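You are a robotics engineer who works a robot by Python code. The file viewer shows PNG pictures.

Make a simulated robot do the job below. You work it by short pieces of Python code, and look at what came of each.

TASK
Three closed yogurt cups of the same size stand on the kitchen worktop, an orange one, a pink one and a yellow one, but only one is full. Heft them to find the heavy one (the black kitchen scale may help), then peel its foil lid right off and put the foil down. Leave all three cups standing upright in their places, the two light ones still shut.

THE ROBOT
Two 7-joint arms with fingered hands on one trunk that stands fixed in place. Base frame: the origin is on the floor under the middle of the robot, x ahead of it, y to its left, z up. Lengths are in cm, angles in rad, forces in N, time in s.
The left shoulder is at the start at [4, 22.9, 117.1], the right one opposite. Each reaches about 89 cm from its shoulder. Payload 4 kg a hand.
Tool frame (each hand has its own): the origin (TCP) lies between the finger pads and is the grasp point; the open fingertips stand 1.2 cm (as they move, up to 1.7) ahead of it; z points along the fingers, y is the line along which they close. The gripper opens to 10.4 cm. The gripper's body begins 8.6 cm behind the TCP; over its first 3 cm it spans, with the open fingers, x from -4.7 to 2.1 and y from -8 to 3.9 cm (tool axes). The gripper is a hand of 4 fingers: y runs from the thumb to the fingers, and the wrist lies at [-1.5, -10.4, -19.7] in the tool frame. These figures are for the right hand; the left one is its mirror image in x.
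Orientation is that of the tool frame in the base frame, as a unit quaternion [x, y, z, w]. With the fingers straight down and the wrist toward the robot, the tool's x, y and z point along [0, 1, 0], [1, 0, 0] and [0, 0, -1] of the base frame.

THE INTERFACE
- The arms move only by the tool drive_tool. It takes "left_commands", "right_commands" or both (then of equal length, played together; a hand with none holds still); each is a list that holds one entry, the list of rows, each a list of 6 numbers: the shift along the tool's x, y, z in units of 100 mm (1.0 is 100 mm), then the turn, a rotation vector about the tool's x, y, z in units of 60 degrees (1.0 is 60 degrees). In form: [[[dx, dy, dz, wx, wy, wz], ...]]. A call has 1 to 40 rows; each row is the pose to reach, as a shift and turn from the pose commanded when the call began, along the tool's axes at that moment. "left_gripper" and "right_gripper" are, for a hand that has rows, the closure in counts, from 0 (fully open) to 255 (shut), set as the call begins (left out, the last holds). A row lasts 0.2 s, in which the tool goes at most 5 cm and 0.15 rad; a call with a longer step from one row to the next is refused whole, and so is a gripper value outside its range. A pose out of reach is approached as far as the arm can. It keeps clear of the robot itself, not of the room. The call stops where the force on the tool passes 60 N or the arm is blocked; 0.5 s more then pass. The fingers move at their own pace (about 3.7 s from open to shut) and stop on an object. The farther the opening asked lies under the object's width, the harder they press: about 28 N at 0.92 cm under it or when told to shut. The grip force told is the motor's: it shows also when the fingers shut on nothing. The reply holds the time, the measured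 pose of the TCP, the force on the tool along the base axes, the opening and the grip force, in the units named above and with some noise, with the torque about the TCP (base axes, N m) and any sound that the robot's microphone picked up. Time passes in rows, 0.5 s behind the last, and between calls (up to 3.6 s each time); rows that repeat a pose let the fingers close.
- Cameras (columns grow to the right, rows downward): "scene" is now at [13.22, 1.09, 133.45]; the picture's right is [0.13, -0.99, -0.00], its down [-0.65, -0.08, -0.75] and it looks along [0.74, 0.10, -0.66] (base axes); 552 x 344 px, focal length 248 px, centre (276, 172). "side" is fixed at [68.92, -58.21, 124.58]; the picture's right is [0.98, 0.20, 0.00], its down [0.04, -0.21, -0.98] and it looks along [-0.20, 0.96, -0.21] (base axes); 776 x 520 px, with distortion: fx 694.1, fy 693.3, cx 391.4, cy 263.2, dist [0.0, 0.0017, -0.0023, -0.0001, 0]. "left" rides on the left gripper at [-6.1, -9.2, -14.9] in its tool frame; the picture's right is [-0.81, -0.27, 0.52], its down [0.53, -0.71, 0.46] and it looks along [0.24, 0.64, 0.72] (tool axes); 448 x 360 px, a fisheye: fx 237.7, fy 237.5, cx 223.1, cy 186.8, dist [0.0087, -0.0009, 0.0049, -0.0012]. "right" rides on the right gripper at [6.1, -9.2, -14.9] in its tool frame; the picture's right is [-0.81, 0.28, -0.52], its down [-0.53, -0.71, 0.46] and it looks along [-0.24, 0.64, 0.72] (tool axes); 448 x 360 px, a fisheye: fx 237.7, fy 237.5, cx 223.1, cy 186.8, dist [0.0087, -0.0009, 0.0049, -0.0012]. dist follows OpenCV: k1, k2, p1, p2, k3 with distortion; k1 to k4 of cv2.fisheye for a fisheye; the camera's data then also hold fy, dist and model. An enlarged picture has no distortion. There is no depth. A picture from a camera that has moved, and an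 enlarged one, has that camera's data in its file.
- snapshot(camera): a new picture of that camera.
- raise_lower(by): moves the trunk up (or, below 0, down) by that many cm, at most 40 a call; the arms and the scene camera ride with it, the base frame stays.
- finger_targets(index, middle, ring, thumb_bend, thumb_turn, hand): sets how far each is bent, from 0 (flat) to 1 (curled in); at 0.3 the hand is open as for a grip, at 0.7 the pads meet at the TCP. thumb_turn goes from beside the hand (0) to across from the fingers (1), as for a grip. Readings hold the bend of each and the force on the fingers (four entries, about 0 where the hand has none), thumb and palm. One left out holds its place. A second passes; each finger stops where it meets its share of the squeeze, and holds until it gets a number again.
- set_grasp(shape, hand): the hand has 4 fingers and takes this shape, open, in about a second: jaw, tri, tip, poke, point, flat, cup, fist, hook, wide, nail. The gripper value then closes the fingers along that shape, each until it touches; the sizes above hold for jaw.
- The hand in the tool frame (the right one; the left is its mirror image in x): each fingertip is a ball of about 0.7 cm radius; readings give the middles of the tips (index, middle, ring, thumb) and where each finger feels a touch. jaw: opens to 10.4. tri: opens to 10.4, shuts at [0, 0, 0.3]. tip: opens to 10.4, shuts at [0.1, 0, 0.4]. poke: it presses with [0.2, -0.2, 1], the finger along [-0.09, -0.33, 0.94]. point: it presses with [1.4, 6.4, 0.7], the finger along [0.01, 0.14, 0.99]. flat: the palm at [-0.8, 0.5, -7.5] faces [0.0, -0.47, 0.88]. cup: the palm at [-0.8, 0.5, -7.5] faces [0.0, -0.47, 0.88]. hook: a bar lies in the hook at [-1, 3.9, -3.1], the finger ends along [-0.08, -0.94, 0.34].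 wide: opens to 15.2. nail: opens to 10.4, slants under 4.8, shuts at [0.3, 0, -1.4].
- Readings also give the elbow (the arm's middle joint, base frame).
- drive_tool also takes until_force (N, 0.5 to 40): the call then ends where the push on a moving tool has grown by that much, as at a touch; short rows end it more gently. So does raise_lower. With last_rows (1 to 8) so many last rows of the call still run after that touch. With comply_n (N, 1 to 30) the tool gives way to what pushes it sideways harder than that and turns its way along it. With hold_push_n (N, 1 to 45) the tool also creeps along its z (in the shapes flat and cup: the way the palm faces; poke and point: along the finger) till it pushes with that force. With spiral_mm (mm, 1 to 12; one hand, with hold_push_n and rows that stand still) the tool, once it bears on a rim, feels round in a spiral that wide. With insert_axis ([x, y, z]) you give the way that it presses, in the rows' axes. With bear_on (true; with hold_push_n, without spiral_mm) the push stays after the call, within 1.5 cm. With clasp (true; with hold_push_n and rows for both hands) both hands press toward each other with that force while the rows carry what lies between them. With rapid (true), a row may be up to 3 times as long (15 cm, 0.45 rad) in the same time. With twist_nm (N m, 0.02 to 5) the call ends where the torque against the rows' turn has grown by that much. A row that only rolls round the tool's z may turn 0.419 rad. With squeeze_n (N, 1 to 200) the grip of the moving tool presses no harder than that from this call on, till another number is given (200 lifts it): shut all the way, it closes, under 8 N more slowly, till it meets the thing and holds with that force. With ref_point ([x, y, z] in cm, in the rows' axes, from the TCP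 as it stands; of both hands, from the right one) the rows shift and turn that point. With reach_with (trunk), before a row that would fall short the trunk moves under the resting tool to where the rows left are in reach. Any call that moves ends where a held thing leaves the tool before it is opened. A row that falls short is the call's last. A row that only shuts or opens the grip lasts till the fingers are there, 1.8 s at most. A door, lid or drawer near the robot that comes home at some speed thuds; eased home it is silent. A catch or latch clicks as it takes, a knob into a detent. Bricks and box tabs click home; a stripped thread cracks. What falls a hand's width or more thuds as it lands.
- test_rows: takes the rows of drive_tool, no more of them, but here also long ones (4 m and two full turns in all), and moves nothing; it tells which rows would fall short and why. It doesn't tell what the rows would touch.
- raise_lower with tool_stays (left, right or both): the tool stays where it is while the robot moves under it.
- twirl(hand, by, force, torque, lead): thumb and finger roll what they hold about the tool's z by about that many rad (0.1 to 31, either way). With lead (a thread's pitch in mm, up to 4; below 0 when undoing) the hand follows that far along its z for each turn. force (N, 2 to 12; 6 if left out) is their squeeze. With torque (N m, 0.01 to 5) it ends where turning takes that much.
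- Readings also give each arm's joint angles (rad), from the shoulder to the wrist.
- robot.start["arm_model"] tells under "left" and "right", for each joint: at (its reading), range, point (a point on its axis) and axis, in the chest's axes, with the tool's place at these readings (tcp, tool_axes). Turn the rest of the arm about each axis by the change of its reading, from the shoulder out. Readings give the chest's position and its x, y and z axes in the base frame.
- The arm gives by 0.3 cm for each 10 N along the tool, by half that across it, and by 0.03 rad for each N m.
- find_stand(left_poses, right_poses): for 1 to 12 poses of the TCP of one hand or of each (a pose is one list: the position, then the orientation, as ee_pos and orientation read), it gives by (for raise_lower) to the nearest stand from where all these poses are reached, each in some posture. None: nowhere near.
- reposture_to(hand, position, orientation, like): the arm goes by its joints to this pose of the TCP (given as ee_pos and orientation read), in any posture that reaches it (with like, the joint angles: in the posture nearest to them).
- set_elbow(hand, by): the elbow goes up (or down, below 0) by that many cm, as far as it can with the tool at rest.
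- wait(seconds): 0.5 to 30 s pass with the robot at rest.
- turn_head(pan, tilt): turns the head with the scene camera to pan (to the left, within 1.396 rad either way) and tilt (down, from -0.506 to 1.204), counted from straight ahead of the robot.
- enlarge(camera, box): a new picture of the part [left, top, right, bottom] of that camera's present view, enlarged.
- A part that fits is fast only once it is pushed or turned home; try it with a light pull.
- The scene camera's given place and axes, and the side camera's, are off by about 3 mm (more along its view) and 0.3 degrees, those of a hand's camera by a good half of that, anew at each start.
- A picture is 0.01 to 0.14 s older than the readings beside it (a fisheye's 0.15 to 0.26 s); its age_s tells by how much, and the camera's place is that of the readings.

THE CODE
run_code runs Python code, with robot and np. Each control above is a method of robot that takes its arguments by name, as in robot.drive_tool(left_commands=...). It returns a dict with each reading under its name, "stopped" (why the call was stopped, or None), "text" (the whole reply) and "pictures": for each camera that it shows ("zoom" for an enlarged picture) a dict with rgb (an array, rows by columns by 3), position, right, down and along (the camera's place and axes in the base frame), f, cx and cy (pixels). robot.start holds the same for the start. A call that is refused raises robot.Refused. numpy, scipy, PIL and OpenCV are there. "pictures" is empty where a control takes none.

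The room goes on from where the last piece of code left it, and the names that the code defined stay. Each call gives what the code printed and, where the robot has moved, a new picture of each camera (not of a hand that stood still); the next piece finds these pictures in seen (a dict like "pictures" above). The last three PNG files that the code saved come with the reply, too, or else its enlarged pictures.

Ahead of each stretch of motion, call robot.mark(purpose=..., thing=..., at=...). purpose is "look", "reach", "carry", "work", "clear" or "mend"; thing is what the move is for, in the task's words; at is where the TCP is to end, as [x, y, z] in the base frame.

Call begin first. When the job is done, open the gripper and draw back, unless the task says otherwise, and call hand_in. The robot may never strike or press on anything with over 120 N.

Request:
begin()

```text
The code runs in /workdir/runs/start0.
time_s: 0.0
left_ee_pos: [55.42, 29.29, 115.07]
left_orientation: [0.707, 0.708, 0.0, -0.002]
left_wrist_force: [0.6, 0.4, -1.1]
left_torque: [0.0, -0.04, 0.0]
left_grip_width: 10.36
left_finger_force: 0.0
left_shape: jaw
left_bend: [0.3, 0.3, 0.3, 0.3, 0.97]
left_finger forces: [0.1, 0.0, 0.1, 0.1, 0.0, 0.0]
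left_fingertips: [[-0.55, 5.71, 0.32], [1.08, 5.91, 0.4], [2.74, 6.0, 0.07], [-0.01, -5.94, 0.2]]
left_joint angles: [1.319, 0.859, -0.634, 1.881, 1.08, -1.869, 0.675]
left_elbow: [27.47, 47.73, 113.48]
right_ee_pos: [55.16, -13.22, 119.95]
right_orientation: [0.707, 0.707, -0.001, 0.0]
right_wrist_force: [-0.3, -0.2, 0.0]
right_torque: [0.0, 0.01, 0.02]
right_grip_width: 10.36
right_finger_force: 0.1
right_shape: jaw
right_bend: [0.3, 0.3, 0.3, 0.3, 0.97]
right_finger forces: [0.0, 0.0, 0.1, 0.0, 0.0, 0.0]
right_fingertips: [[0.6, 5.8, 0.34], [-1.02, 5.95, 0.43], [-2.78, 5.87, 0.03], [-0.06, -5.89, 0.22]]
right_joint angles: [1.744, 0.593, -1.086, 1.794, -1.93, 1.838, -2.089]
right_elbow: [33.48, -39.74, 123.71]
trunk travel left (down, up): [-37.7, 13.0]
chest position: [1.67, 0.04, 117.07]
chest axes: [[0.9999, 0.0002, -0.0137], [-0.0002, 1.0, 0.0], [0.0137, 0.0, 0.9999]]
head pan, tilt: [0.129, 0.707]
at 0 s; pictures: scene, right, left, side
```

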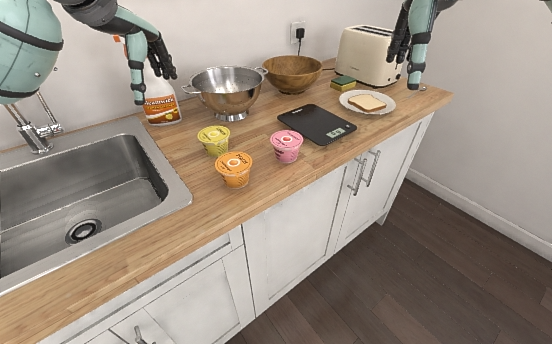

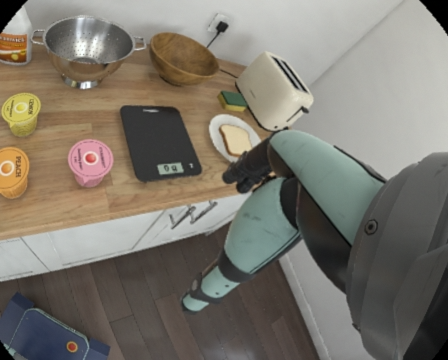

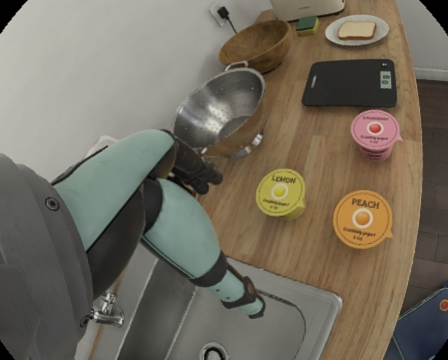

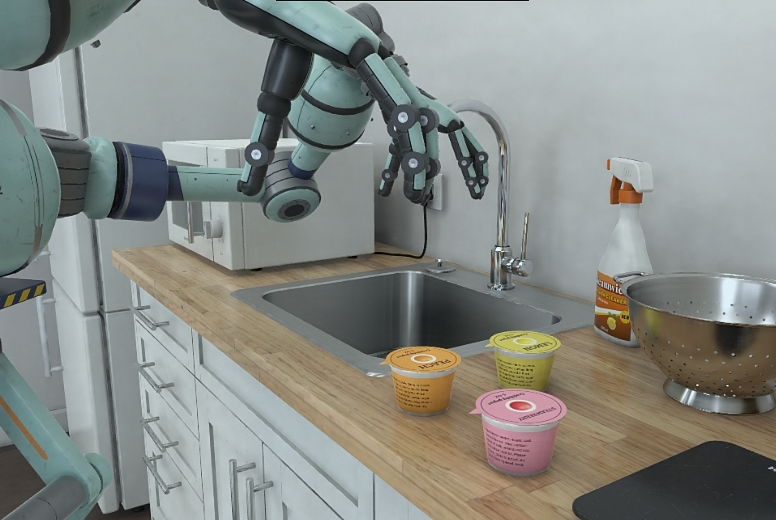

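```python
import json
s=robot.start
print(s.keys())
for k,v in s['pictures'].items():
    print(k,{kk:vv for kk,vv in v.items() if kk!='rgb'})
print(s['arm_model'])
z1=robot.enlarge(camera='side',box=[370,310,590,490])
z2=robot.enlarge(camera='scene',box=[185,110,315,200])
z3=robot.enlarge(camera='left',box=[240,100,420,260])
for z in (z1,z2,z3):
    print({kk:vv for kk,vv in z['pictures']['zoom'].items() if kk!='rgb'}, z['pictures']['zoom']['rgb'].shape)
```

```text
dict_keys(['stopped', 'text', 'time_s', 'left_ee_pos', 'left_orientation', 'left_wrist_force', 'left_torque', 'left_grip_width', 'left_finger_force', 'left_shape', 'left_bend', 'left_finger forces', 'left_fingertips', 'left_joint angles', 'left_elbow', 'right_ee_pos', 'right_orientation', 'right_wrist_force', 'right_torque', 'right_grip_width', 'right_finger_force', 'right_shape', 'right_bend', 'right_finger forces', 'right_fingertips', 'right_joint angles', 'right_elbow', 'trunk travel left (down, up)', 'chest position', 'chest axes', 'head pan, tilt', 'pictures', 'arm_model'])
scene {'position': array([ 13.22,   1.09, 133.45]), 'right': array([ 0.1288, -0.9917, -0.0017]), 'down': array([-0.6548, -0.0837, -0.7512]), 'along': array([ 0.7448,  0.0979, -0.6601]), 'f': 247.7, 'cx': 276.0, 'cy': 172.0, 'age_s': 0.042}
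right {'position': array([ 46.03,  -7.05, 134.7 ]), 'right': array([ 0.2741, -0.809 ,  0.52  ]), 'down': array([-0.7128, -0.5339, -0.4548]), 'along': array([ 0.6456, -0.246 , -0.7229]), 'f': 237.7, 'cx': 223.1, 'cy': 186.8, 'fy': 237.5, 'dist': array([ 0.0087, -0.0009,  0.0049, -0.0012]), 'model': 'fisheye', 'age_s': 0.255}
left {'position': array([ 46.21,  23.08, 129.91]), 'right': array([-0.2735, -0.8088, -0.5206]), 'down': array([-0.7151,  0.5329, -0.4524]), 'along': array([ 0.6433,  0.2486, -0.7241]), 'f': 237.7, 'cx': 223.1, 'cy': 186.8, 'fy': 237.5, 'dist': array([ 0.0087, -0.0009,  0.0049, -0.0012]), 'model': 'fisheye', 'age_s': 0.219}
side {'position': array([ 68.92, -58.21, 124.58]), 'right': array([0.9793, 0.2026, 0.    ]), 'down': array([ 0.0425, -0.2054, -0.9778]), 'along': array([-0.1981,  0.9575, -0.2097]), 'f': 694.1, 'cx': 391.4, 'cy': 263.2, 'fy': 693.3, 'dist': array([ 0.    ,  0.0017, -0.0023, -0.0001,  0.    ]), 'model': 'radial', 'age_s': 0.058}
{'left': {'at': [1.31877, 0.85888, -0.63286, 1.88181, 1.08123, -1.86907, 0.67544], 'range': [[-1.15192, 2.96706], [-0.40143, 2.56563], [-2.56563, 2.56563], [0.03491, 2.51327], [-2.86234, 2.86234], [-2.00713, 2.00713], [-3.00197, 3.00197]], 'point': [[2.4, 15.79, 0.07], [2.4, 22.89, 0.07], [8.96, 30.71, -1.52], [26.17, 47.8, -3.18], [32.64, 43.58, 3.99], [41.25, 30.72, 18.85], [44.67, 30.73, 14.55]], 'axis': [[0.0, -1.0, 0.0], [0.2361, 0.0, 0.9717], [-0.6348, -0.7572, 0.1542], [0.4536, -0.5267, -0.7189], [-0.4012, 0.5996, -0.6925], [-0.4889, -0.7795, -0.3916], [-0.6225, -0.0027, 0.7826]], 'slides': [False, False, False, False, False, False, False], 'tcp': [52.21, 29.28, -0.6], 'tool_axes': [[-0.0005, 1.0, 0.003], [0.9997, 0.0005, 0.0261], [0.0261, 0.003, -0.9997]]}, 'right': {'at': [1.74393, 0.59306, -1.0849,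 1.79367, -1.92946, 1.83836, -2.08933], 'range': [[-1.15192, 2.96706], [-0.40143, 2.56563], [-2.56563, 2.56563], [0.03491, 2.51327], [-2.86234, 2.86234], [-2.00713, 2.00713], [-3.00197, 3.00197]], 'point': [[2.4, -15.79, 0.07], [2.4, -22.89, 0.07], [10.82, -28.67, 1.66], [31.68, -39.92, 7.05], [36.48, -32.62, 12.95], [40.96, -14.63, 23.74], [44.39, -14.64, 19.44]], 'axis': [[0.0, -1.0, 0.0], [0.1857, 0.0, -0.9826], [0.8148, -0.559, 0.154], [-0.4207, -0.3872, 0.8204], [0.209, 0.8386, 0.503], [-0.6789, 0.4946, -0.5425], [0.6235, -0.0017, -0.7818]], 'slides': [False, False, False, False, False, False, False], 'tcp': [51.94, -13.17, 4.31], 'tool_axes': [[0.0002, 1.0, -0.0021], [0.9996, -0.0001, 0.0274], [0.0274, -0.0021, -0.9996]]}}
{'position': array([ 68.92, -58.21, 124.58]), 'right': array([0.9793, 0.2026, 0.    ]), 'down': array([ 0.0425, -0.2054, -0.9778]), 'along': array([-0.1981,  0.9575, -0.2097]), 'f': 1993.9, 'cx': 133.0, 'cy': -134.8, 'age_s': 0.058} (519, 776, 3)
{'position': array([ 13.22,   1.09, 133.45]), 'right': array([ 0.1288, -0.9917, -0.0017]), 'down': array([-0.6548, -0.0837, -0.7512]), 'along': array([ 0.7448,  0.0979, -0.6601]), 'f': 946.9, 'cx': 375.4, 'cy': 237.0, 'age_s': 0.042} (344, 552, 3)
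{'position': array([ 46.21,  23.08, 129.91]), 'right': array([-0.2735, -0.8088, -0.5206]), 'down': array([-0.7151,  0.5329, -0.4524]), 'along': array([ 0.6433,  0.2486, -0.7241]), 'f': 416.2, 'cx': -30.0, 'cy': 241.9, 'age_s': 0.219} (448, 448, 3)
at 0 s; pictures: 002_zoom.png, 003_zoom.png, 004_zoom.png
```

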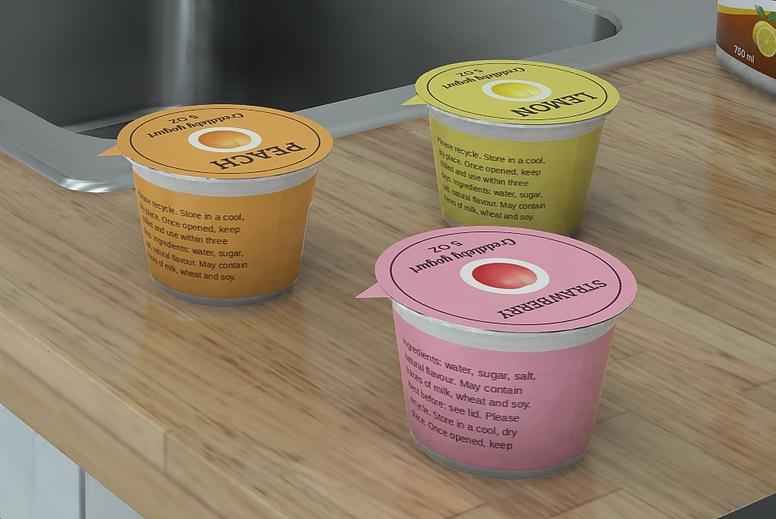

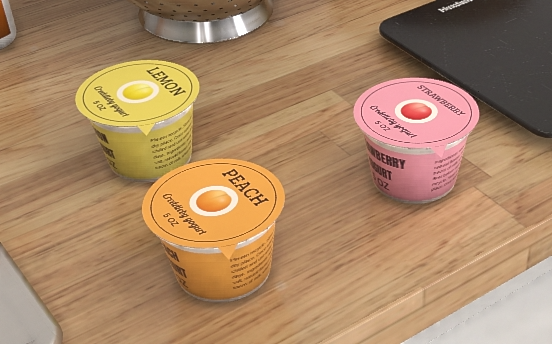

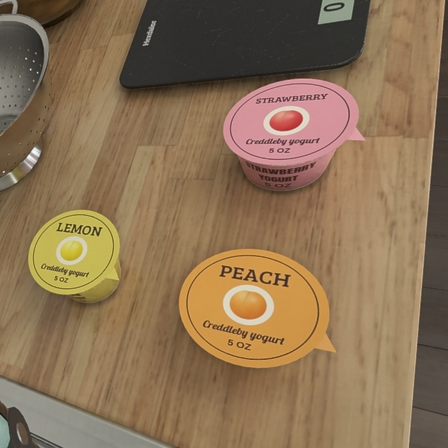

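```python
import cv2
from scipy.spatial.transform import Rotation as Rot
from scipy.optimize import least_squares
from PIL import Image
def ray(p,u,v):
    K=np.array([[p['f'],0,p['cx']],[0,p.get('fy',p['f']),p['cy']],[0,0,1]])
    pt=np.array([[[u,v]]],float)
    if p.get('model')=='fisheye':
        xy=cv2.fisheye.undistortPoints(pt,K,np.array(p['dist']))[0,0]
    elif p.get('model')=='radial':
        xy=cv2.undistortPoints(pt,K,np.array(p['dist']))[0,0]
    else:
        xy=np.array([(u-p['cx'])/p['f'],(v-p['cy'])/p.get('fy',p['f'])])
    d=xy[0]*np.array(p['right'])+xy[1]*np.array(p['down'])+np.array(p['along'])
    return np.array(p['position'],float),d/np.linalg.norm(d)
def proj(p,X):
    X=np.atleast_2d(X).astype(float)-np.array(p['position'])
    c=np.stack([X@np.array(p['right']),X@np.array(p['down']),X@np.array(p['along'])],1)
    K=np.array([[p['f'],0,p['cx']],[0,p.get('fy',p['f']),p['cy']],[0,0,1]])
    if p.get('model')=='fisheye':
        return cv2.fisheye.projectPoints(c[None],np.zeros(3),np.zeros(3),K,np.array(p['dist']))[0][0]
    d=np.array(p['dist']) if p.get('model')=='radial' else np.zeros(5)
    return cv2.projectPoints(c,np.zeros(3),np.zeros(3),K,d)[0][:,0]
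def tri(obs):
    A=np.zeros((3,3));b=np.zeros(3);rs=[]
    for p,u,v in obs:
        o,d=ray(p,u,v);M=np.eye(3)-np.outer(d,d);A+=M;b+=M@o;rs.append((o,M))
    X=np.linalg.solve(A,b)
    return X,[round(float(np.linalg.norm(M@(X-o))),2) for o,M in rs]
def onz(p,u,v,z):
    o,d=ray(p,u,v);return o+d*(z-o[2])/d[2]
P1,P2,P3=[z['pictures']['zoom'] for z in (z1,z2,z3)]
np.set_printoptions(precision=2,suppress=True)
print('orange',tri([(P1,224,139),(P2,213.5,201),(P3,247.5,305)]))
print('pink',tri([(P1,504,275),(P2,413.5,111),(P3,286,121)]))
print('yellow',tri([(P1,517,91),(P2,137,92),(P3,71,250)]))
print('orange tab',tri([(P1,97,155),(P2,229,260),(P3,336,352)]))
print('pink tab',tri([(P1,354,298),(P2,437,158),(P3,365,140)]))
print('yellow tab',tri([(P1,401,105),(P2,147,135),(P3,119,281)]))
zs={}
zs['o']=robot.enlarge(camera='side',box=[365,335,495,422])['pictures']['zoom']
zs['p']=robot.enlarge(camera='side',box=[455,385,595,480])['pictures']['zoom']
zs['r']=robot.enlarge(camera='right',box=[0,80,130,210])['pictures']['zoom']
```

```text
orange (array([56.76, 16.96, 96.81]), [0.38, 0.16, 0.3])
pink (array([68.12,  5.65, 96.81]), [0.39, 0.09, 0.31])
yellow (array([68.26, 25.54, 96.72]), [0.38, 0.15, 0.25])
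orange tab (array([51.98, 14.83, 96.56]), [0.41, 0.19, 0.29])
pink tab (array([63.31,  3.57, 96.53]), [0.34, 0.11, 0.26])
yellow tab (array([63.38, 23.37, 96.5 ]), [0.41, 0.15, 0.36])
at 0 s; pictures: 005_zoom.png, 006_zoom.png, 007_zoom.png
```

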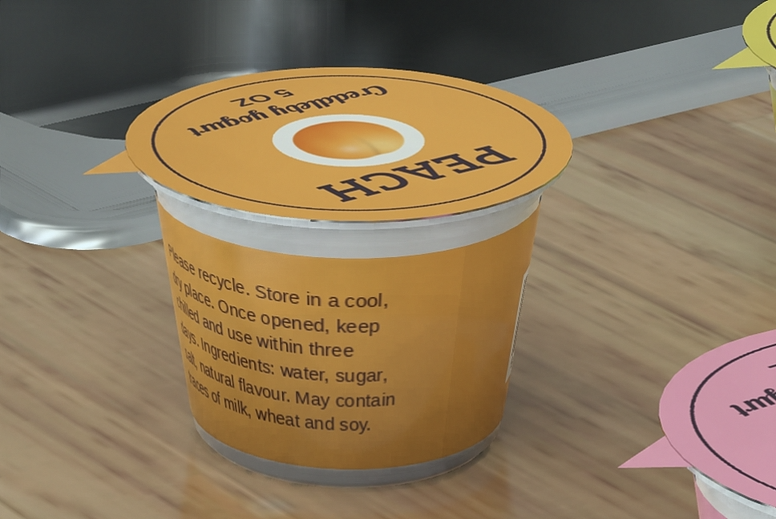

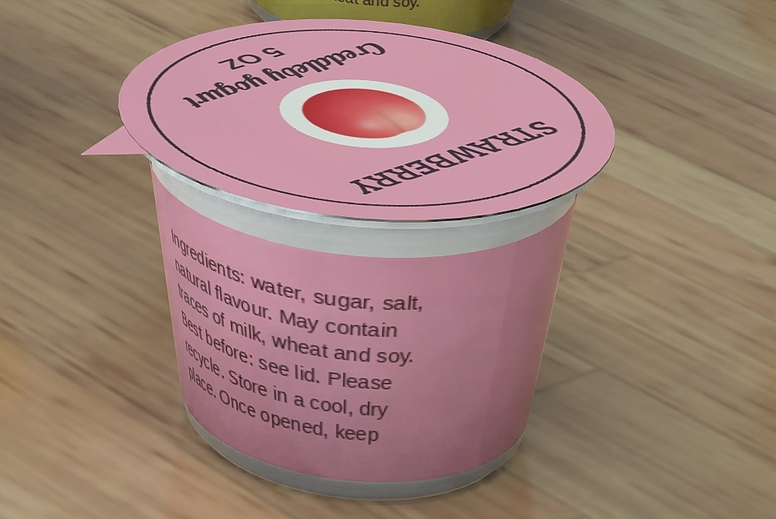

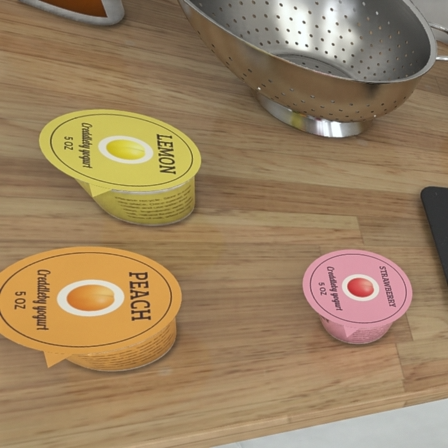

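```python
P4=zs['r']
obs={'o':[(P1,224,139),(P2,213.5,201),(P3,247.5,305),(P4,91,298.5)],
'p':[(P1,504,275),(P2,413.5,111),(P3,286,121),(P4,359,287)],
'y':[(P1,517,91),(P2,137,92),(P3,71,250),(P4,126,149.5)],
'ot':[(P1,97,155),(P2,229,260),(P3,336,352),(P4,48,368)],
'pt':[(P1,354,298),(P2,437,158),(P3,365,140),(P4,346,338)],
'yt':[(P1,401,105),(P2,147,135),(P3,119,281),(P4,93,198)]}
for k,o in obs.items():
    print(k,tri(o),tri(o[2:]),tri(o[1:]))
# rim radius
def circ(p,pts,z):
    X=np.array([onz(p,u,v,z)[:2] for u,v in pts])
    r=least_squares(lambda a:np.linalg.norm(X-a[:2],axis=1)-a[2],[*X.mean(0),4]);return r.x,np.abs(r.fun).max()
print(circ(zs['o'],[(125,138),(573,148),(350,67),(370,220),(200,198),(500,200)],97.1))
print(circ(zs['p'],[(118,100),(615,140),(340,19),(430,220),(200,180),(550,200)],97.1))
print(circ(P3,[(179,305),(329,311),(249,248),(259,368)],96.6))
for z in (90.5,91,91.5):
    print(z,circ(zs['p'],[(190,435),(260,482),(360,498),(450,487),(515,452)],z))
S=s['pictures']
# worktop points
print(tri([(S['scene'],192,201),(S['side'],375,378),(S['left'],342,297)]))
for nm,(u,v) in dict(edge1=(0,325),edge2=(240,221),edge3=(453,93),sinkc=(192,201),sinkb=(140,115),scale1=(277,117),scale2=(320,146),scale3=(358,128),scale4=(312,103),col=(231,117),spray=(163,121)).items():
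    print(nm,onz(S['scene'],u,v,90.7))
```

```text
o (array([56.72, 16.94, 96.79]), [0.43, 0.12, 0.26, 0.13]) (array([56.58, 16.95, 96.62]), [0.07, 0.07]) (array([56.57, 16.88, 96.75]), [0.11, 0.14, 0.04])
p (array([68.05,  5.7 , 96.82]), [0.44, 0.1, 0.27, 0.17]) (array([67.74,  5.72, 96.96]), [0.06, 0.06]) (array([67.75,  5.67, 96.94]), [0.08, 0.07, 0.07])
y (array([68.18, 25.53, 96.71]), [0.44, 0.11, 0.18, 0.18]) (array([68.  , 25.51, 96.67]), [0.0, 0.0]) (array([67.98, 25.45, 96.72]), [0.07, 0.05, 0.02])
ot (array([51.95, 14.8 , 96.54]), [0.44, 0.16, 0.26, 0.1]) (array([51.8 , 14.8 , 96.41]), [0.09, 0.09]) (array([51.81, 14.75, 96.48]), [0.09, 0.13, 0.07])
pt (array([63.25,  3.57, 96.52]), [0.39, 0.06, 0.2, 0.15]) (array([63.05,  3.53, 96.57]), [0.01, 0.01]) (array([63.04,  3.55, 96.6 ]), [0.03, 0.02, 0.03])
yt (array([63.32, 23.34, 96.47]), [0.48, 0.13, 0.3, 0.2]) (array([63.19, 23.41, 96.19]), [0.05, 0.05]) (array([63.12, 23.26, 96.47]), [0.17, 0.18, 0.04])
(array([57.15, 16.77,  4.3 ]), np.float64(0.054083601019537575))
(array([68.47,  5.5 ,  4.32]), np.float64(0.01680853898078105))
(array([56.56, 16.91,  4.38]), np.float64(0.028107190760677803))
90.5 (array([68.33,  7.08,  3.15]), np.float64(0.08355777366219863))
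91 (array([68.33,  6.12,  3.1 ]), np.float64(0.08233186713005747))
91.5 (array([68.34,  5.17,  3.06]), np.float64(0.08110596081389954))
(array([49.11, 25.24, 90.7 ]), [0.21, 0.35, 0.31])
edge1 [20.72 44.94 90.7 ]
edge2 [44.76 13.01 90.7 ]
edge3 [119.22 -58.11  90.7 ]
sinkc [48.93 25.36 90.7 ]
sinkb [85.72 59.25 90.7 ]
scale1 [90.41 10.84 90.7 ]
scale2 [74.7  -4.02 90.7 ]
scale3 [ 86.5  -16.39  90.7 ]
scale4 [102.87  -1.08  90.7 ]
col [88.38 26.81 90.7 ]
spray [82.76 49.17 90.7 ]
at 0 s; pictures: none, as the robot has not moved
```

```python
AM=s['arm_model']
last=dict(s)
def chest(r=None):
    r=r or last
    return np.array(r['chest position']),np.array(r['chest axes']).T
def fk(h,q,r=None,dz=0):
    m=AM[h];R=np.eye(3);t=np.zeros(3);pts=[]
    for i in range(7):
        p=np.array(m['point'][i]);a=np.array(m['axis'][i])
        pts.append(R@p+t)
        Ri=Rot.from_rotvec(a*(q[i]-m['at'][i])).as_matrix()
        t=R@(p-Ri@p)+t;R=R@Ri
    c,C=chest(r);c=c+[0,0,dz]
    return C@(R@np.array(m['tcp'])+t)+c, C@R@np.array(m['tool_axes']).T, np.array([C@p+c for p in pts])
def ik(h,p,R,q0,dz=0,w=0.02):
    lo,hi=np.array(AM[h]['range']).T
    q0=np.clip(q0,lo+.031,hi-.031)
    def f(q):
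        pp,RR,_=fk(h,q,dz=dz)
        return np.r_[(pp-p)/10,Rot.from_matrix(R.T@RR).as_rotvec()*2,w*(q-q0)]
    r=least_squares(f,q0,bounds=(lo+.03,hi-.03))
    return r.x,np.linalg.norm(r.fun[:3])*10,np.linalg.norm(r.fun[3:6])/2
def pose(h,r=None):
    r=r or last
    return np.array(r[h+'_ee_pos']),Rot.from_quat(r[h+'_orientation']).as_matrix()
def az(a): a=np.radians(a);return np.array([np.cos(a),np.sin(a),0])
UP=np.array([0,0,1.])
def Rpinch(yaw,pitch,roll=0):
    # fingers toward azimuth yaw, pitched down by pitch; thumb below / behind
    p=np.radians(pitch);z=az(yaw)*np.cos(p)-UP*np.sin(p);y=az(yaw)*np.sin(p)+UP*np.cos(p)
    return np.stack([np.cross(y,z),y,z],1)@Rot.from_euler('z',roll,degrees=True).as_matrix()
def Rside(h,yaw,pitch):
    p=np.radians(pitch);z=az(yaw)*np.cos(p)-UP*np.sin(p);y=az(yaw+(90 if h=='left' else -90))
    return np.stack([np.cross(y,z),y,z],1)
for h in ('left','right'):
    p,R,pts=fk(h,s[h+'_joint angles']);print(p,pose(h)[0],pts[3],R.T@(pts[5]-p))
C={'o':np.array([56.58,16.93]),'p':np.array([67.85,5.65]),'y':np.array([68.0,25.5])}
for h,c,yaws in (('left','y',(-15,-30,-45)),('left','o',(-15,-30,-45)),('right','p',(-15,60,70))):
    for yw in yaws:
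        q,e1,e2=ik(h,np.r_[C[c],94.8],Rpinch(yw,90),np.array(s[h+'_joint angles']))
        print(h,c,yw,q,round(e1,2),round(e2,3),fk(h,q)[2][3])
for c in 'opy':
    for yw in (-100,-115):
      for pt in (35,50):
        q,e1,e2=ik('left',np.r_[C[c],94.6],Rside('left',yw,pt),np.array(s['left_joint angles']))
        print('hold',c,yw,pt,q,round(e1,2),round(e2,3),fk('left',q)[2][[3,5]].ravel())
for c in 'opy':
    for pt in (30,45,60):
        q,e1,e2=ik('right',np.r_[C[c],96.6]-4.8*az(24),Rpinch(24,pt),np.array(s['right_joint angles']))
        print('pinch',c,pt,q,round(e1,2),round(e2,3),fk('right',q)[2][[3,5]].ravel())
_=robot.enlarge(camera='side',box=[200,0,530,220])
```

```text
[ 53.89  29.36 115.73] [ 55.42  29.29 115.07] [ 27.78  47.85 113.54] [  1.5  -10.45 -19.73]
[ 53.68 -13.11 120.64] [ 55.16 -13.22 119.95] [ 33.45 -39.87 123.68] [ -1.5  -10.44 -19.72]
left y -15 [ 1.08  0.64 -0.8   1.39  0.93 -1.28  0.24] 0.0 0.0 [ 30.52  41.87 105.37]
left y -30 [ 1.08  0.62 -0.74  1.29  1.09 -1.28 -0.12] 0.0 0.0 [ 30.85  41.37 105.32]
left y -45 [ 1.1   0.57 -0.67  1.15  1.22 -1.34 -0.49] 0.0 0.0 [ 31.87  39.96 105.56]
left o -15 [ 0.96  0.71 -0.85  1.92  0.82 -1.47  0.64] 0.0 0.0 [ 27.88  43.71 103.05]
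left o -30 [ 0.95  0.73 -0.81  1.86  0.99 -1.37  0.33] 0.0 0.0 [ 27.35  44.32 103.08]
left o -45 [ 0.94  0.72 -0.75  1.78  1.16 -1.35 -0.01] 0.0 0.0 [ 27.45  43.98 102.75]
right p -15 [ 1.45 -0.05 -1.43  0.98 -2.37  1.44 -1.84] 0.0 0.0 [ 38.16 -18.29 113.46]
right p 60 [ 1.69  0.2  -1.89  1.21 -1.57  0.64 -2.97] 1.78 0.2 [ 38.31 -26.74 120.15]
right p 70 [ 1.76  0.2  -2.03  1.3  -1.57  0.5  -2.97] 2.65 0.316 [ 37.99 -27.02 122.41]
hold o -100 35 [ 0.49  0.58 -0.21  1.69  1.4  -1.17  0.46] 0.0 0.0 [ 20.44  41.3   92.81  49.25  35.5  104.69]
hold o -100 50 [ 0.61  0.7  -0.41  1.78  1.24 -1.17  0.58] 0.0 0.0 [ 21.95  44.26  96.58  48.69  32.36 108.75]
hold o -115 35 [ 0.64  0.52 -0.23  1.44  1.56 -1.39  0.18] 0.0 0.0 [ 24.4   39.47  94.54  54.3   36.77 104.69]
hold o -115 50 [ 0.7   0.62 -0.39  1.58  1.43 -1.33  0.23] 0.0 0.0 [ 24.69  42.02  96.95  52.95  33.88 108.75]
hold p -100 35 [ 0.84  0.3  -0.46  1.21  1.28 -1.05  0.4 ] 0.0 0.0 [ 30.74  31.94  97.03  60.51  24.22 104.68]
hold p -100 50 [ 0.93  0.35 -0.61  1.28  1.1  -1.1   0.52] 0.0 0.0 [ 32.08  32.99  99.5   59.96  21.08 108.75]
hold p -115 35 [ 1.    0.2  -0.39  0.84  1.43 -1.28 -0.  ] 0.01 0.0 [ 34.23  28.72 101.2   65.56  25.49 104.69]
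hold p -115 50 [ 1.03  0.26 -0.55  1.01  1.29 -1.24  0.1 ] 0.0 0.0 [ 34.24  30.22 101.85  64.22  22.6  108.75]
hold y -100 35 [ 0.89  0.49 -0.23  0.93  1.48 -1.3   0.02] 0.0 0.0 [ 29.76  38.68 100.14  60.66  44.07 104.69]
hold y -100 50 [ 0.91  0.56 -0.39  1.1   1.35 -1.25  0.11] 0.0 0.0 [ 29.34  40.36 101.18  60.11  40.93 108.75]
hold y -115 35 [ 1.27  0.37 -0.28  0.21  1.47 -1.52 -0.48] 0.22 0.012 [ 35.88  34.67 110.31  65.26  45.2  104.79]
hold y -115 50 [ 1.1   0.46 -0.38  0.72  1.42 -1.45 -0.28] 0.01 0.0 [ 33.29  37.2  105.34  64.36  42.44 108.75]
pinch o 30 [ 2.02 -0.37 -2.45  1.9  -2.83  1.58 -0.48] 1.12 0.18 [ 33.32  -8.54 128.76  31.3    7.13 101.29]
pinch o 45 [ 2.14 -0.37 -2.5   1.92 -2.83  1.31 -0.42] 0.19 0.033 [ 31.9   -8.64 131.93  33.06   5.64 103.66]
pinch o 60 [ 1.68  0.1  -1.93  1.9  -2.83  1.24 -1.31] 0.01 0.001 [ 38.56 -23.57 119.67  35.54   5.93 108.48]
pinch p 30 [ 0.46  0.19 -0.56  1.71 -2.83  0.32 -2.97] 1.13 0.192 [ 21.66 -27.8   87.74  46.57 -11.12  98.02]
pinch p 45 [ 0.54  0.14 -0.53  1.76 -2.83  0.73 -2.97] 0.9 0.153 [ 24.08 -26.24  89.1   46.99  -9.9  103.68]
pinch p 60 [ 1.46  0.44 -1.67  1.74 -2.83  0.9  -1.75] 0.1 0.017 [ 36.28 -34.82 113.18  47.06  -5.34 108.86]
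pinch y 30 [ 1.85 -0.37 -2.38  1.32 -2.83  1.11 -0.78] 1.71 0.242 [ 34.81  -8.38 123.6   43.14  14.76 103.62]
pinch y 45 [ 1.86 -0.37 -2.41  1.29 -2.83  0.94 -0.76] 0.21 0.042 [ 34.75  -8.45 124.03  44.65  14.09 104.08]
pinch y 60 [ 1.43 -0.13 -1.65  1.23 -2.83  0.95 -1.73] 0.0 0.0 [ 37.51 -15.54 112.17  46.96  14.49 108.47]
at 0 s; pictures: 008_zoom.png
```

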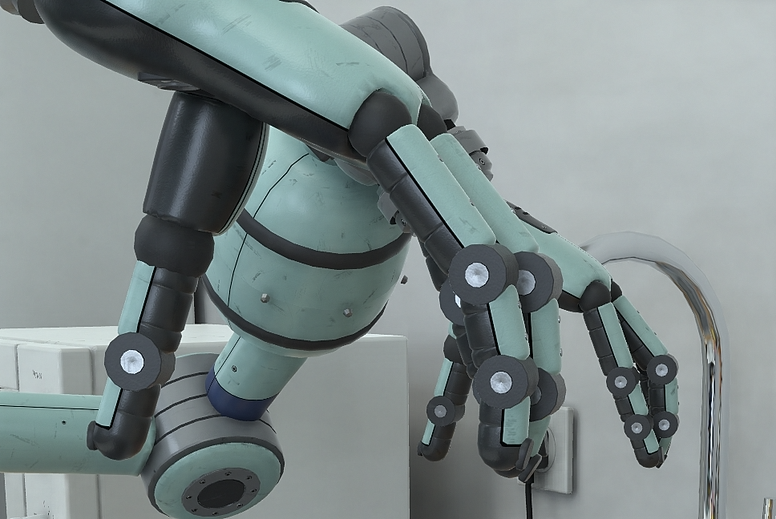

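```python
Rc=Rot.from_euler('y',0.0128).as_matrix()
def chest(r=None):
    r=r or last
    return Rc@np.array(r['chest position'])+[0,-0.08,0],Rc@np.array(r['chest axes']).T
for h in ('left','right'):
    p,R,pts=fk(h,s[h+'_joint angles']);print(p,pose(h)[0],Rot.from_matrix(R.T@pose(h)[1]).as_rotvec()*100)
def tips(h,r=None):
    r=r or last;p,R=pose(h,r);return np.array(r[h+'_fingertips'])@R.T+p
def draw(pic,balls,name,rad=0.7,scale=1):
    im=np.ascontiguousarray(pic['rgb']).copy()
    if scale!=1: im=cv2.resize(im,None,fx=scale,fy=scale,interpolation=cv2.INTER_CUBIC)
    for X in balls:
        u=proj(pic,X)[0]*scale;rr=pic['f']*rad/max(1,(X-pic['position'])@pic['along'])*scale
        cv2.circle(im,(int(round(u[0])),int(round(u[1]))),max(1,int(rr)),(255,0,0),1)
    Image.fromarray(im).save(name)
draw(_['pictures']['zoom'],np.r_[tips('left'),tips('right')],'t.png')
rng=np.random.default_rng(0)
def sols(h,p,R,n=25,dz=0):
    lo,hi=np.array(AM[h]['range']).T;out=[]
    for i in range(n):
        q0=np.r_[0.9,0.5,-0.7,1.6,rng.uniform(lo[4:],hi[4:])]
        q,e1,e2=ik(h,p,R,q0,dz)
        q0[4:]=q[4:];q,e1,e2=ik(h,p,R,q0,dz)
        if e1<.1 and e2<.01 and not any(np.abs(q-o).max()<.5 for o in out): out.append(q)
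    return out
for c in 'opy':
    for pt in (30,50,70,90):
        for q in sols('right',np.r_[C[c],96.6]-4.8*az(24),Rpinch(24,pt),10):
            print('pinch',c,pt,q,fk('right',q)[2][[3,5]].ravel())
```

```text
[ 55.37  29.28 115.03] [ 55.42  29.29 115.07] [ 0.22 -0.13  0.02]
[ 55.22 -13.19 119.94] [ 55.16 -13.22 119.95] [ 0.25  0.14 -0.01]
pinch o 30 [ 0.06 -0.24 -0.7   1.91 -0.67 -0.45  0.43] [  9.5  -12.88  84.19  32.44   4.53  97.42]
pinch o 30 [ 0.68  0.17 -1.3   1.91  2.32  1.05 -1.84] [ 27.54 -26.    90.51  32.44   4.53  97.42]
pinch o 30 [ 0.79  0.2  -1.41  1.91 -0.79 -1.13  1.39] [ 29.94 -26.72  92.8   32.44   4.53  97.42]
pinch o 50 [ 0.44 -0.08 -0.9   1.97 -0.39 -1.13  0.57] [ 21.55 -17.64  86.83  33.92   5.19 104.99]
pinch o 50 [ 2.15 -0.3  -2.43  1.97 -2.83  1.26 -0.5 ] [ 34.09 -10.76 132.37  33.91   5.23 105.01]
pinch o 50 [ 0.52 -0.03 -0.97  1.97  2.77  1.17 -2.46] [ 23.92 -19.56  87.92  33.92   5.19 104.99]
pinch o 70 [ 1.2   0.12 -1.36  1.87 -2.83  1.45 -1.96] [ 37.8  -24.03 104.54  37.68   6.87 111.56]
pinch o 70 [ 0.93  0.02 -1.11  1.87  0.13 -1.52  0.88] [ 33.72 -21.02  97.04  37.68   6.87 111.56]
pinch o 90 [ 1.   -0.12 -0.95  1.63  0.39 -1.73  0.72] [ 34.85 -16.37  99.84  43.27   9.35 116.32]
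pinch o 90 [ 1.   -0.12 -0.95  1.63 -2.75  1.73 -2.41] [ 34.9  -16.43  99.91  43.27   9.36 116.32]
pinch p 30 [ 0.75  0.41 -1.11  1.8  -0.71 -0.71  1.43] [ 28.42 -34.26  93.69  43.7   -6.75  97.42]
pinch p 30 [ 0.23 -0.23 -0.28  1.8   0.28 -0.41 -0.4 ] [ 15.49 -14.23  85.08  43.71  -6.75  97.41]
pinch p 30 [ 0.52  0.26 -0.81  1.8   2.55  0.54 -2.1 ] [ 23.81 -29.73  88.46  43.71  -6.75  97.42]
pinch p 30 [ 0.47  0.21 -0.73  1.8  -0.53 -0.49  0.91] [ 22.59 -28.14  87.39  43.71  -6.75  97.42]
pinch p 50 [ 0.8   0.34 -0.97  1.85 -0.03 -0.93  0.85] [ 30.35 -32.14  94.74  45.19  -6.09 104.99]
pinch p 70 [ 0.76  0.06 -0.63  1.73  0.21 -1.33  0.35] [ 30.86 -23.09  93.45  48.95  -4.41 111.56]
pinch p 70 [ 1.    0.29 -0.98  1.73 -2.75  1.22 -2.43] [ 34.74 -30.26  99.97  48.95  -4.41 111.56]
pinch p 70 [ 1.14  0.36 -1.16  1.73  0.46 -1.16  0.86] [ 36.11 -32.33 103.82  48.95  -4.41 111.56]
pinch p 90 [ 1.21  0.19 -1.03  1.46 -2.41  1.43 -2.53] [ 38.05 -26.86 105.81  54.54  -1.92 116.32]
pinch p 90 [ 1.06  0.08 -0.79  1.46  0.54 -1.55  0.45] [ 36.5  -23.4  101.57  54.54  -1.93 116.32]
pinch y 30 [ 0.63 -0.24 -0.91  1.31 -1.   -0.59  1.24] [ 26.04 -12.37  91.25  43.85  13.1   97.42]
pinch y 30 [ 0.7  -0.19 -1.02  1.31  2.19  0.66 -1.82] [ 27.92 -13.8   92.28  43.85  13.1   97.42]
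pinch y 50 [ 0.84 -0.22 -0.99  1.35  2.82  0.93 -2.27] [ 31.03 -13.    95.85  45.34  13.76 104.99]
pinch y 50 [ 0.98 -0.15 -1.18  1.35 -0.24 -0.97  1.07] [ 33.94 -15.16  98.85  45.34  13.76 104.99]
pinch y 50 [ 1.85 -0.3  -2.31  1.35 -2.83  0.93 -0.88] [ 37.14 -10.46 123.7   45.34  13.78 105.01]
pinch y 70 [ 1.21 -0.2  -1.22  1.18  0.3  -1.13  0.92] [ 36.86 -13.25 105.94  49.1   15.44 111.56]
pinch y 70 [ 1.22 -0.2  -1.23  1.18 -2.83  1.13 -2.21] [ 36.98 -13.34 106.18  49.1   15.44 111.56]
pinch y 90 [ 1.42 -0.37 -1.23  0.72  0.78 -1.19  0.67] [ 36.39  -7.76 113.01  54.68  17.91 116.32]
at 0 s; pictures: t.png
```

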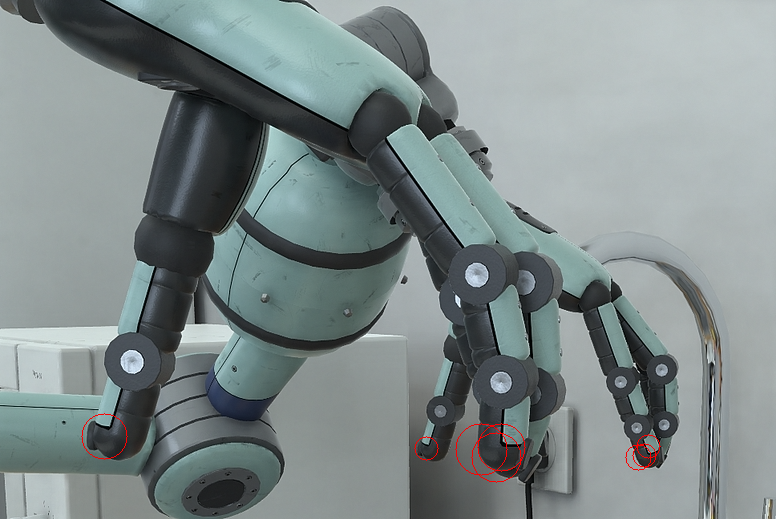

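```python
PH=_['pictures']['zoom']
def adj(p,a):
    q=dict(p);B=np.stack([p['right'],p['down'],p['along']],1)
    B2=B@Rot.from_rotvec(a[3:]).as_matrix()
    q['position']=np.array(p['position'])+B@a[:3];q['right'],q['down'],q['along']=B2.T
    return q
keys=list(obs)
known=[(PH,121,438,tips('right')[3]),(PH,435,450,tips('left')[3])]
def res(x):
    A=x[:24].reshape(4,6);X=x[24:].reshape(-1,3);r=[]
    for i,k in enumerate(keys):
        for j,(p,u,v) in enumerate(obs[k]):
            o,d=ray(adj(p,A[j]),u,v);r+=list(np.cross(X[i]-o,d)/0.05)
    for p,u,v,Y in known:
        o,d=ray(adj(p,A[0]),u,v);r+=list(np.cross(Y-o,d)/0.12)
    for j,sc in enumerate((1,1,.6,.6)):
        r+=list(A[j,:3]/(0.25*sc))+list(A[j,3:]/(0.004*sc))
    return np.array(r)
x0=np.r_[np.zeros(24),np.array([tri(obs[k])[0] for k in keys]).ravel()]
r=least_squares(res,x0,x_scale='jac')
CAL=dict(zip(('side','scene','left','right'),r.x[:24].reshape(4,6)))
for k in CAL: print(k,CAL[k][:3],np.degrees(CAL[k][3:]))
PT=dict(zip(keys,r.x[24:].reshape(-1,3)));print(PT)
C={k:PT[k][:2] for k in 'opy'}
for z in (90.6,90.8,91,91.2): print(z,circ(adj(zs['p'],CAL['side']),[(190,435),(260,482),(360,498),(450,487),(515,452)],z))
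print('colander handles',tri([(S['scene'],182,88),(S['right'],33,37)]),tri([(S['scene'],267,69),(S['right'],146,43)]))
from scipy.spatial.transform import Slerp
from scipy.special import comb
cmd={h:pose(h) for h in ('left','right')}
def ease(n):
    t=np.arange(1,n+1)/n;return t*t*(3-2*t)
def bez(ctrl,t):
    c=np.array(ctrl,float);n=len(c)-1
    return sum(comb(n,i)*((1-t)**(n-i)*t**i)[:,None]*c[i] for i in range(n+1))
def path(h,via,R1,n,rot=(0,1),start=None):
    p0,R0=start or cmd[h];t=ease(n);P=bez([p0]+list(via),t)
    tr=np.clip((t-rot[0])/(rot[1]-rot[0]),0,1)
    Rs=Slerp([0,1],Rot.from_matrix([R0,R0 if R1 is None else R1]))(tr).as_matrix()
    return list(zip(P,Rs))
def rows(h,L):
    p0,R0=cmd[h]
    return [[[float(v) for v in np.r_[R0.T@(p-p0)/10,Rot.from_matrix(R0.T@R).as_rotvec()/(np.pi/3)]] for p,R in L]]
def show(r,hs=('left','right')):
    print('t',r['time_s'],'stopped',r['stopped'],[l for l in r['text'].split('\n') if 'sound' in l.lower() or 'short' in l.lower()])
    for h in hs:
        print(h,{k[len(h)+1:]:v for k,v in r.items() if k.startswith(h) and not any(w in k for w in('shape','orientation'))})
def upd(r):
    global last
    last={**last,**r};return r
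def go(left=None,right=None,test=False,quiet=False,**kw):
    a={}
    if left: a['left_commands']=rows('left',left)
    if right: a['right_commands']=rows('right',right)
    if test: r=robot.test_rows(**a);print(r['text']);return r
    r=upd(robot.drive_tool(**a,**kw))
    for h,L in (('left',left),('right',right)):
        if L: cmd[h]=pose(h) if r['stopped'] else L[-1]
    if not quiet: show(r,[h for h,L in (('left',left),('right',right)) if L])
    return r
RL=Rpinch(-20,90);RR=Rpinch(0,90)
gL=np.r_[C['y'],95.7]-0.5*RL[:,0];gR=np.r_[C['p'],95.7]+0.5*RR[:,0]
LL=path('left',[gL+[0,0,17],gL+[0,0,11],gL],RL,16,(0,.7));LR=path('right',[gR+[0,0,21],gR+[0,0,12],gR],RR,16,(0,.7))
go(LL,LR,test=True)
for p,R in LR[9:]: print(p-gR)
```

```text
side [-0.29 -0.06  0.1 ] [-0.06 -0.17  0.03]
scene [-0.1  -0.1  -0.19] [ 0.   -0.05  0.04]
left [ 0.02 -0.12  0.11] [ 0.01 -0.09 -0.03]
right [ 0.09 -0.06 -0.17] [ 0.02 -0.05  0.07]
{'o': array([56.58, 16.97, 96.97]), 'p': array([67.89,  5.78, 96.99]), 'y': array([67.95, 25.51, 96.96]), 'ot': array([51.83, 14.84, 96.69]), 'pt': array([63.12,  3.65, 96.67]), 'yt': array([63.12, 23.33, 96.7 ])}
90.6 (array([67.81,  6.83,  3.14]), np.float64(0.08186442027591978))
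90.8 (array([67.82,  6.44,  3.12]), np.float64(0.08138314618656173))
91 (array([67.82,  6.06,  3.1 ]), np.float64(0.08090187204724897))
91.2 (array([67.83,  5.68,  3.08]), np.float64(0.0804205978243715))
colander handles (array([ 81.03,  37.91, 103.04]), [0.6, 0.6]) (array([ 99.8 ,  15.71, 103.97]), [0.31, 0.31])
every row is in reach
left fingertips at the last pose, as now bent (base frame): [[72.8, 22.5, 95.4], [73.5, 24.1, 95.3], [74.2, 25.6, 95.7], [62.0, 27.1, 95.5]]
right fingertips at the last pose, as now bent (base frame): [[73.7, 6.8, 95.5], [73.8, 5.1, 95.4], [73.8, 3.4, 95.8], [62.0, 6.3, 95.5]]
[-0.4  -0.62 10.4 ]
[-0.16 -0.24  7.83]
[-0.05 -0.07  5.39]
[-0.01 -0.02  3.24]
[-0.   -0.    1.53]
[-0.  -0.   0.4]
[0. 0. 0.]
at 0 s; pictures: scene, side
```

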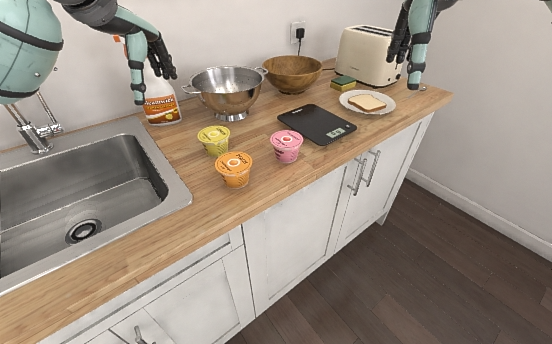

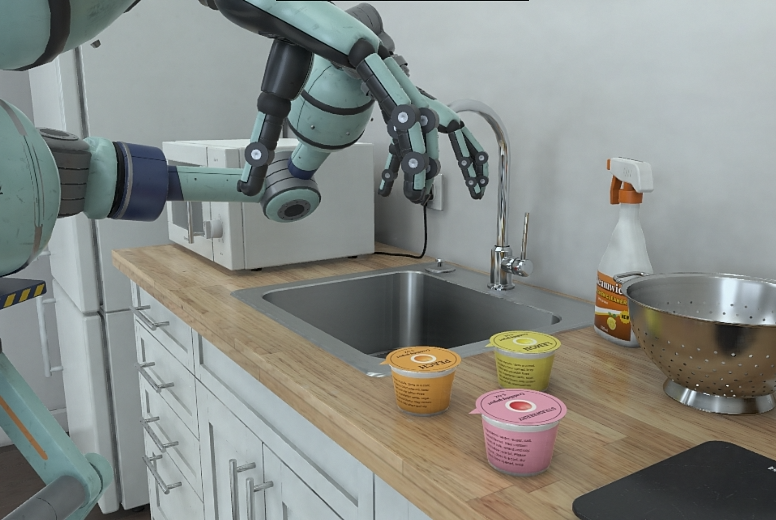

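```python
robot.mark(purpose='reach',thing='yellow yogurt cup (left hand) and pink yogurt cup (right hand)',at=[float(v) for v in gL])
r=go(LL+LL[-1:]*5,LR+LR[-1:]*5)
print(r['text'])
base1=r
a=robot.enlarge(camera='side',box=[400,280,680,490])
```

```text
t 5.0 stopped None []
left {'ee_pos': [67.58, 25.05, 95.75], 'wrist_force': [-0.2, -0.1, -0.6], 'mean force': [-0.01, 0.05, 0.11], 'torque': [0.01, 0.01, 0.0], 'grip_width': 10.36, 'finger_force': 0.0, 'bend': [0.3, 0.3, 0.3, 0.3, 0.97], 'finger forces': [0.1, 0.0, 0.0, 0.0, 0.0, 0.0], 'fingertips': [[-0.55, 5.71, 0.32], [1.08, 5.91, 0.4], [2.74, 6.0, 0.07], [-0.01, -5.94, 0.2]], 'joint angles': [1.091, 0.691, -0.806, 1.464, 1.004, -1.292, 0.192], 'elbow': [30.01, 43.11, 106.06], "joints allow a turn about the tool's z of": [1.222, -2.269]}
right {'ee_pos': [67.82, 6.28, 95.66], 'wrist_force': [0.7, -0.5, 0.0], 'mean force': [0.02, 0.17, -0.2], 'torque': [-0.03, 0.02, 0.0], 'grip_width': 10.36, 'finger_force': 0.1, 'bend': [0.3, 0.3, 0.3, 0.3, 0.97], 'finger forces': [0.0, 0.0, 0.0, 0.0, 0.0, 0.0], 'fingertips': [[0.6, 5.8, 0.34], [-1.02, 5.95, 0.43], [-2.78, 5.87, 0.03], [-0.06, -5.89, 0.22]], 'joint angles': [1.492, 0.051, -1.466, 1.147, -2.276, 1.332, -2.0], 'elbow': [38.67, -21.79, 114.89], "joints allow a turn about the tool's z of": [0.698, -0.698]}
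time_s: 5.0
left_ee_pos: [67.58, 25.05, 95.75]
left_orientation: [0.818, 0.575, 0.0, 0.001]
left_wrist_force: [-0.2, -0.1, -0.6]
left_mean force: [-0.01, 0.05, 0.11]
left_torque: [0.01, 0.01, 0.0]
left_grip_width: 10.36
left_finger_force: 0.0
left_shape: jaw
left_bend: [0.3, 0.3, 0.3, 0.3, 0.97]
left_finger forces: [0.1, 0.0, 0.0, 0.0, 0.0, 0.0]
left_fingertips: [[-0.55, 5.71, 0.32], [1.08, 5.91, 0.4], [2.74, 6.0, 0.07], [-0.01, -5.94, 0.2]]
left_joint angles: [1.091, 0.691, -0.806, 1.464, 1.004, -1.292, 0.192]
left_elbow: [30.01, 43.11, 106.06]
right_ee_pos: [67.82, 6.28, 95.66]
right_orientation: [0.707, 0.707, -0.001, 0.0]
right_wrist_force: [0.7, -0.5, 0.0]
right_mean force: [0.02, 0.17, -0.2]
right_torque: [-0.03, 0.02, 0.0]
right_grip_width: 10.36
right_finger_force: 0.1
right_shape: jaw
right_bend: [0.3, 0.3, 0.3, 0.3, 0.97]
right_finger forces: [0.0, 0.0, 0.0, 0.0, 0.0, 0.0]
right_fingertips: [[0.6, 5.8, 0.34], [-1.02, 5.95, 0.43], [-2.78, 5.87, 0.03], [-0.06, -5.89, 0.22]]
right_joint angles: [1.492, 0.051, -1.466, 1.147, -2.276, 1.332, -2.0]
right_elbow: [38.67, -21.79, 114.89]
left joints allow a turn about the tool's z of: [1.222, -2.269]
right joints allow a turn about the tool's z of: [0.698, -0.698]
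trunk travel left (down, up): [-37.7, 13.0]
chest position: [1.68, 0.04, 117.03]
chest axes: [[0.9999, 0.0001, -0.0137], [-0.0001, 1.0, 0.0], [0.0137, 0.0, 0.9999]]
head pan, tilt: [0.129, 0.707]
at 5 s; pictures: scene, right, left, side, 012_zoom.png
```

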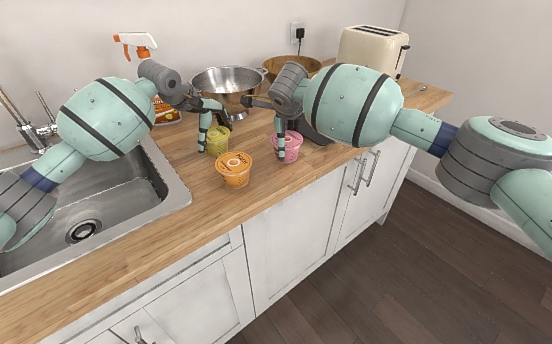

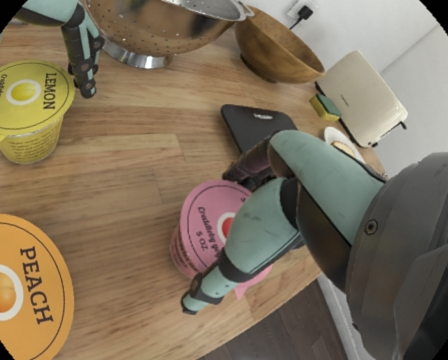

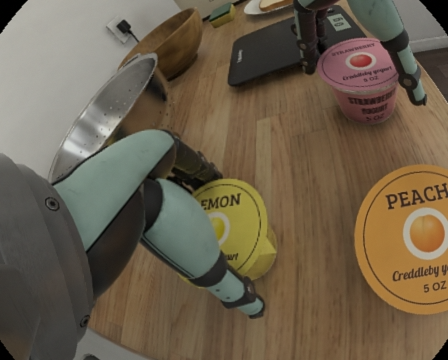

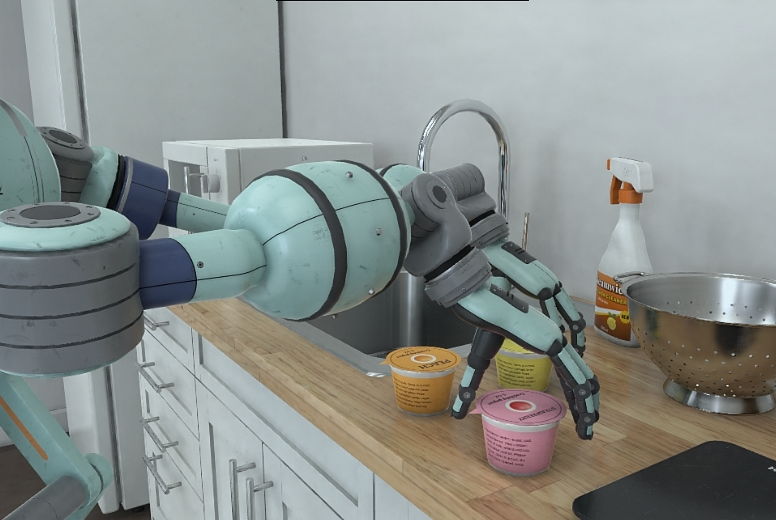

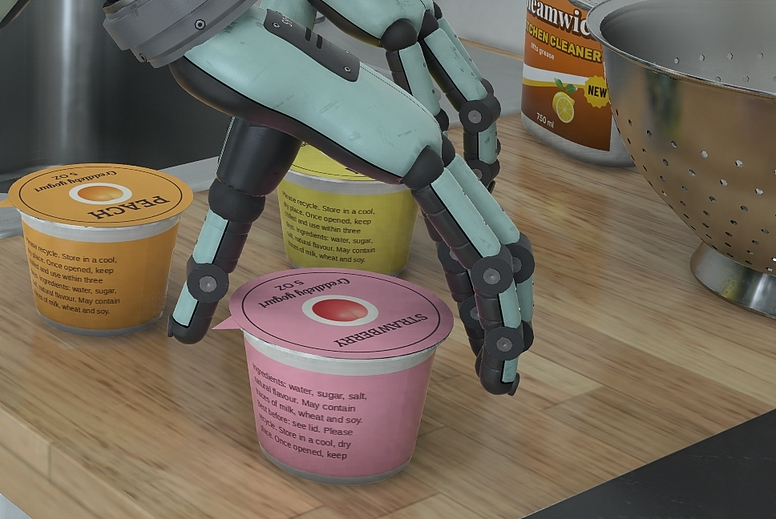

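```python
def hold(h,n): return [cmd[h]]*n
r=go(hold('left',7),hold('right',7),left_gripper=255,right_gripper=255,squeeze_n=6)
a=robot.enlarge(camera='side',box=[420,310,640,490])
```

```text
t 8.1 stopped None []
left {'ee_pos': [67.61, 25.05, 95.72], 'wrist_force': [0.3, -0.3, -0.1], 'mean force': [-0.06, 0.13, 0.05], 'torque': [-0.01, 0.0, 0.0], 'grip_width': 7.02, 'finger_force': 5.8, 'bend': [0.44, 0.44, 0.47, 0.42, 0.99], 'finger forces': [3.8, 2.0, 1.1, 0.0, 7.0, 0.0], 'fingertips': [[-0.54, 4.14, 0.42], [1.06, 4.15, 0.36], [2.76, 3.69, 0.06], [-0.13, -4.36, 0.26]], 'touch': [[-0.57, 4.02, -1.17], [0.9, 3.6, 0.31], [2.6, 3.52, -0.57], [0.16, -4.07, -1.3]], 'joint angles': [1.091, 0.691, -0.806, 1.463, 1.004, -1.292, 0.192], 'elbow': [30.01, 43.11, 106.06], "joints allow a turn about the tool's z of": [1.222, -2.269]}
right {'ee_pos': [67.86, 6.27, 95.62], 'wrist_force': [0.5, 0.0, 0.1], 'mean force': [0.04, -0.04, -0.02], 'torque': [-0.04, -0.01, 0.02], 'grip_width': 7.02, 'finger_force': 6.0, 'bend': [0.43, 0.44, 0.48, 0.42, 0.99], 'finger forces': [3.6, 1.5, 0.7, 0.2, 5.7, 0.0], 'fingertips': [[0.6, 4.04, 0.44], [-1.08, 4.08, 0.45], [-2.71, 3.64, 0.03], [0.1, -4.35, 0.29]], 'touch': [[0.56, 3.97, -1.21], [-1.07, 3.48, 0.28], [-2.48, 3.5, -0.73], [-0.04, -4.11, -1.19]], 'joint angles': [1.492, 0.051, -1.468, 1.147, -2.278, 1.332, -1.998], 'elbow': [38.67, -21.79, 114.89], "joints allow a turn about the tool's z of": [0.698, -0.698]}
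at 8 s; pictures: scene, right, left, side, 015_zoom.png
```

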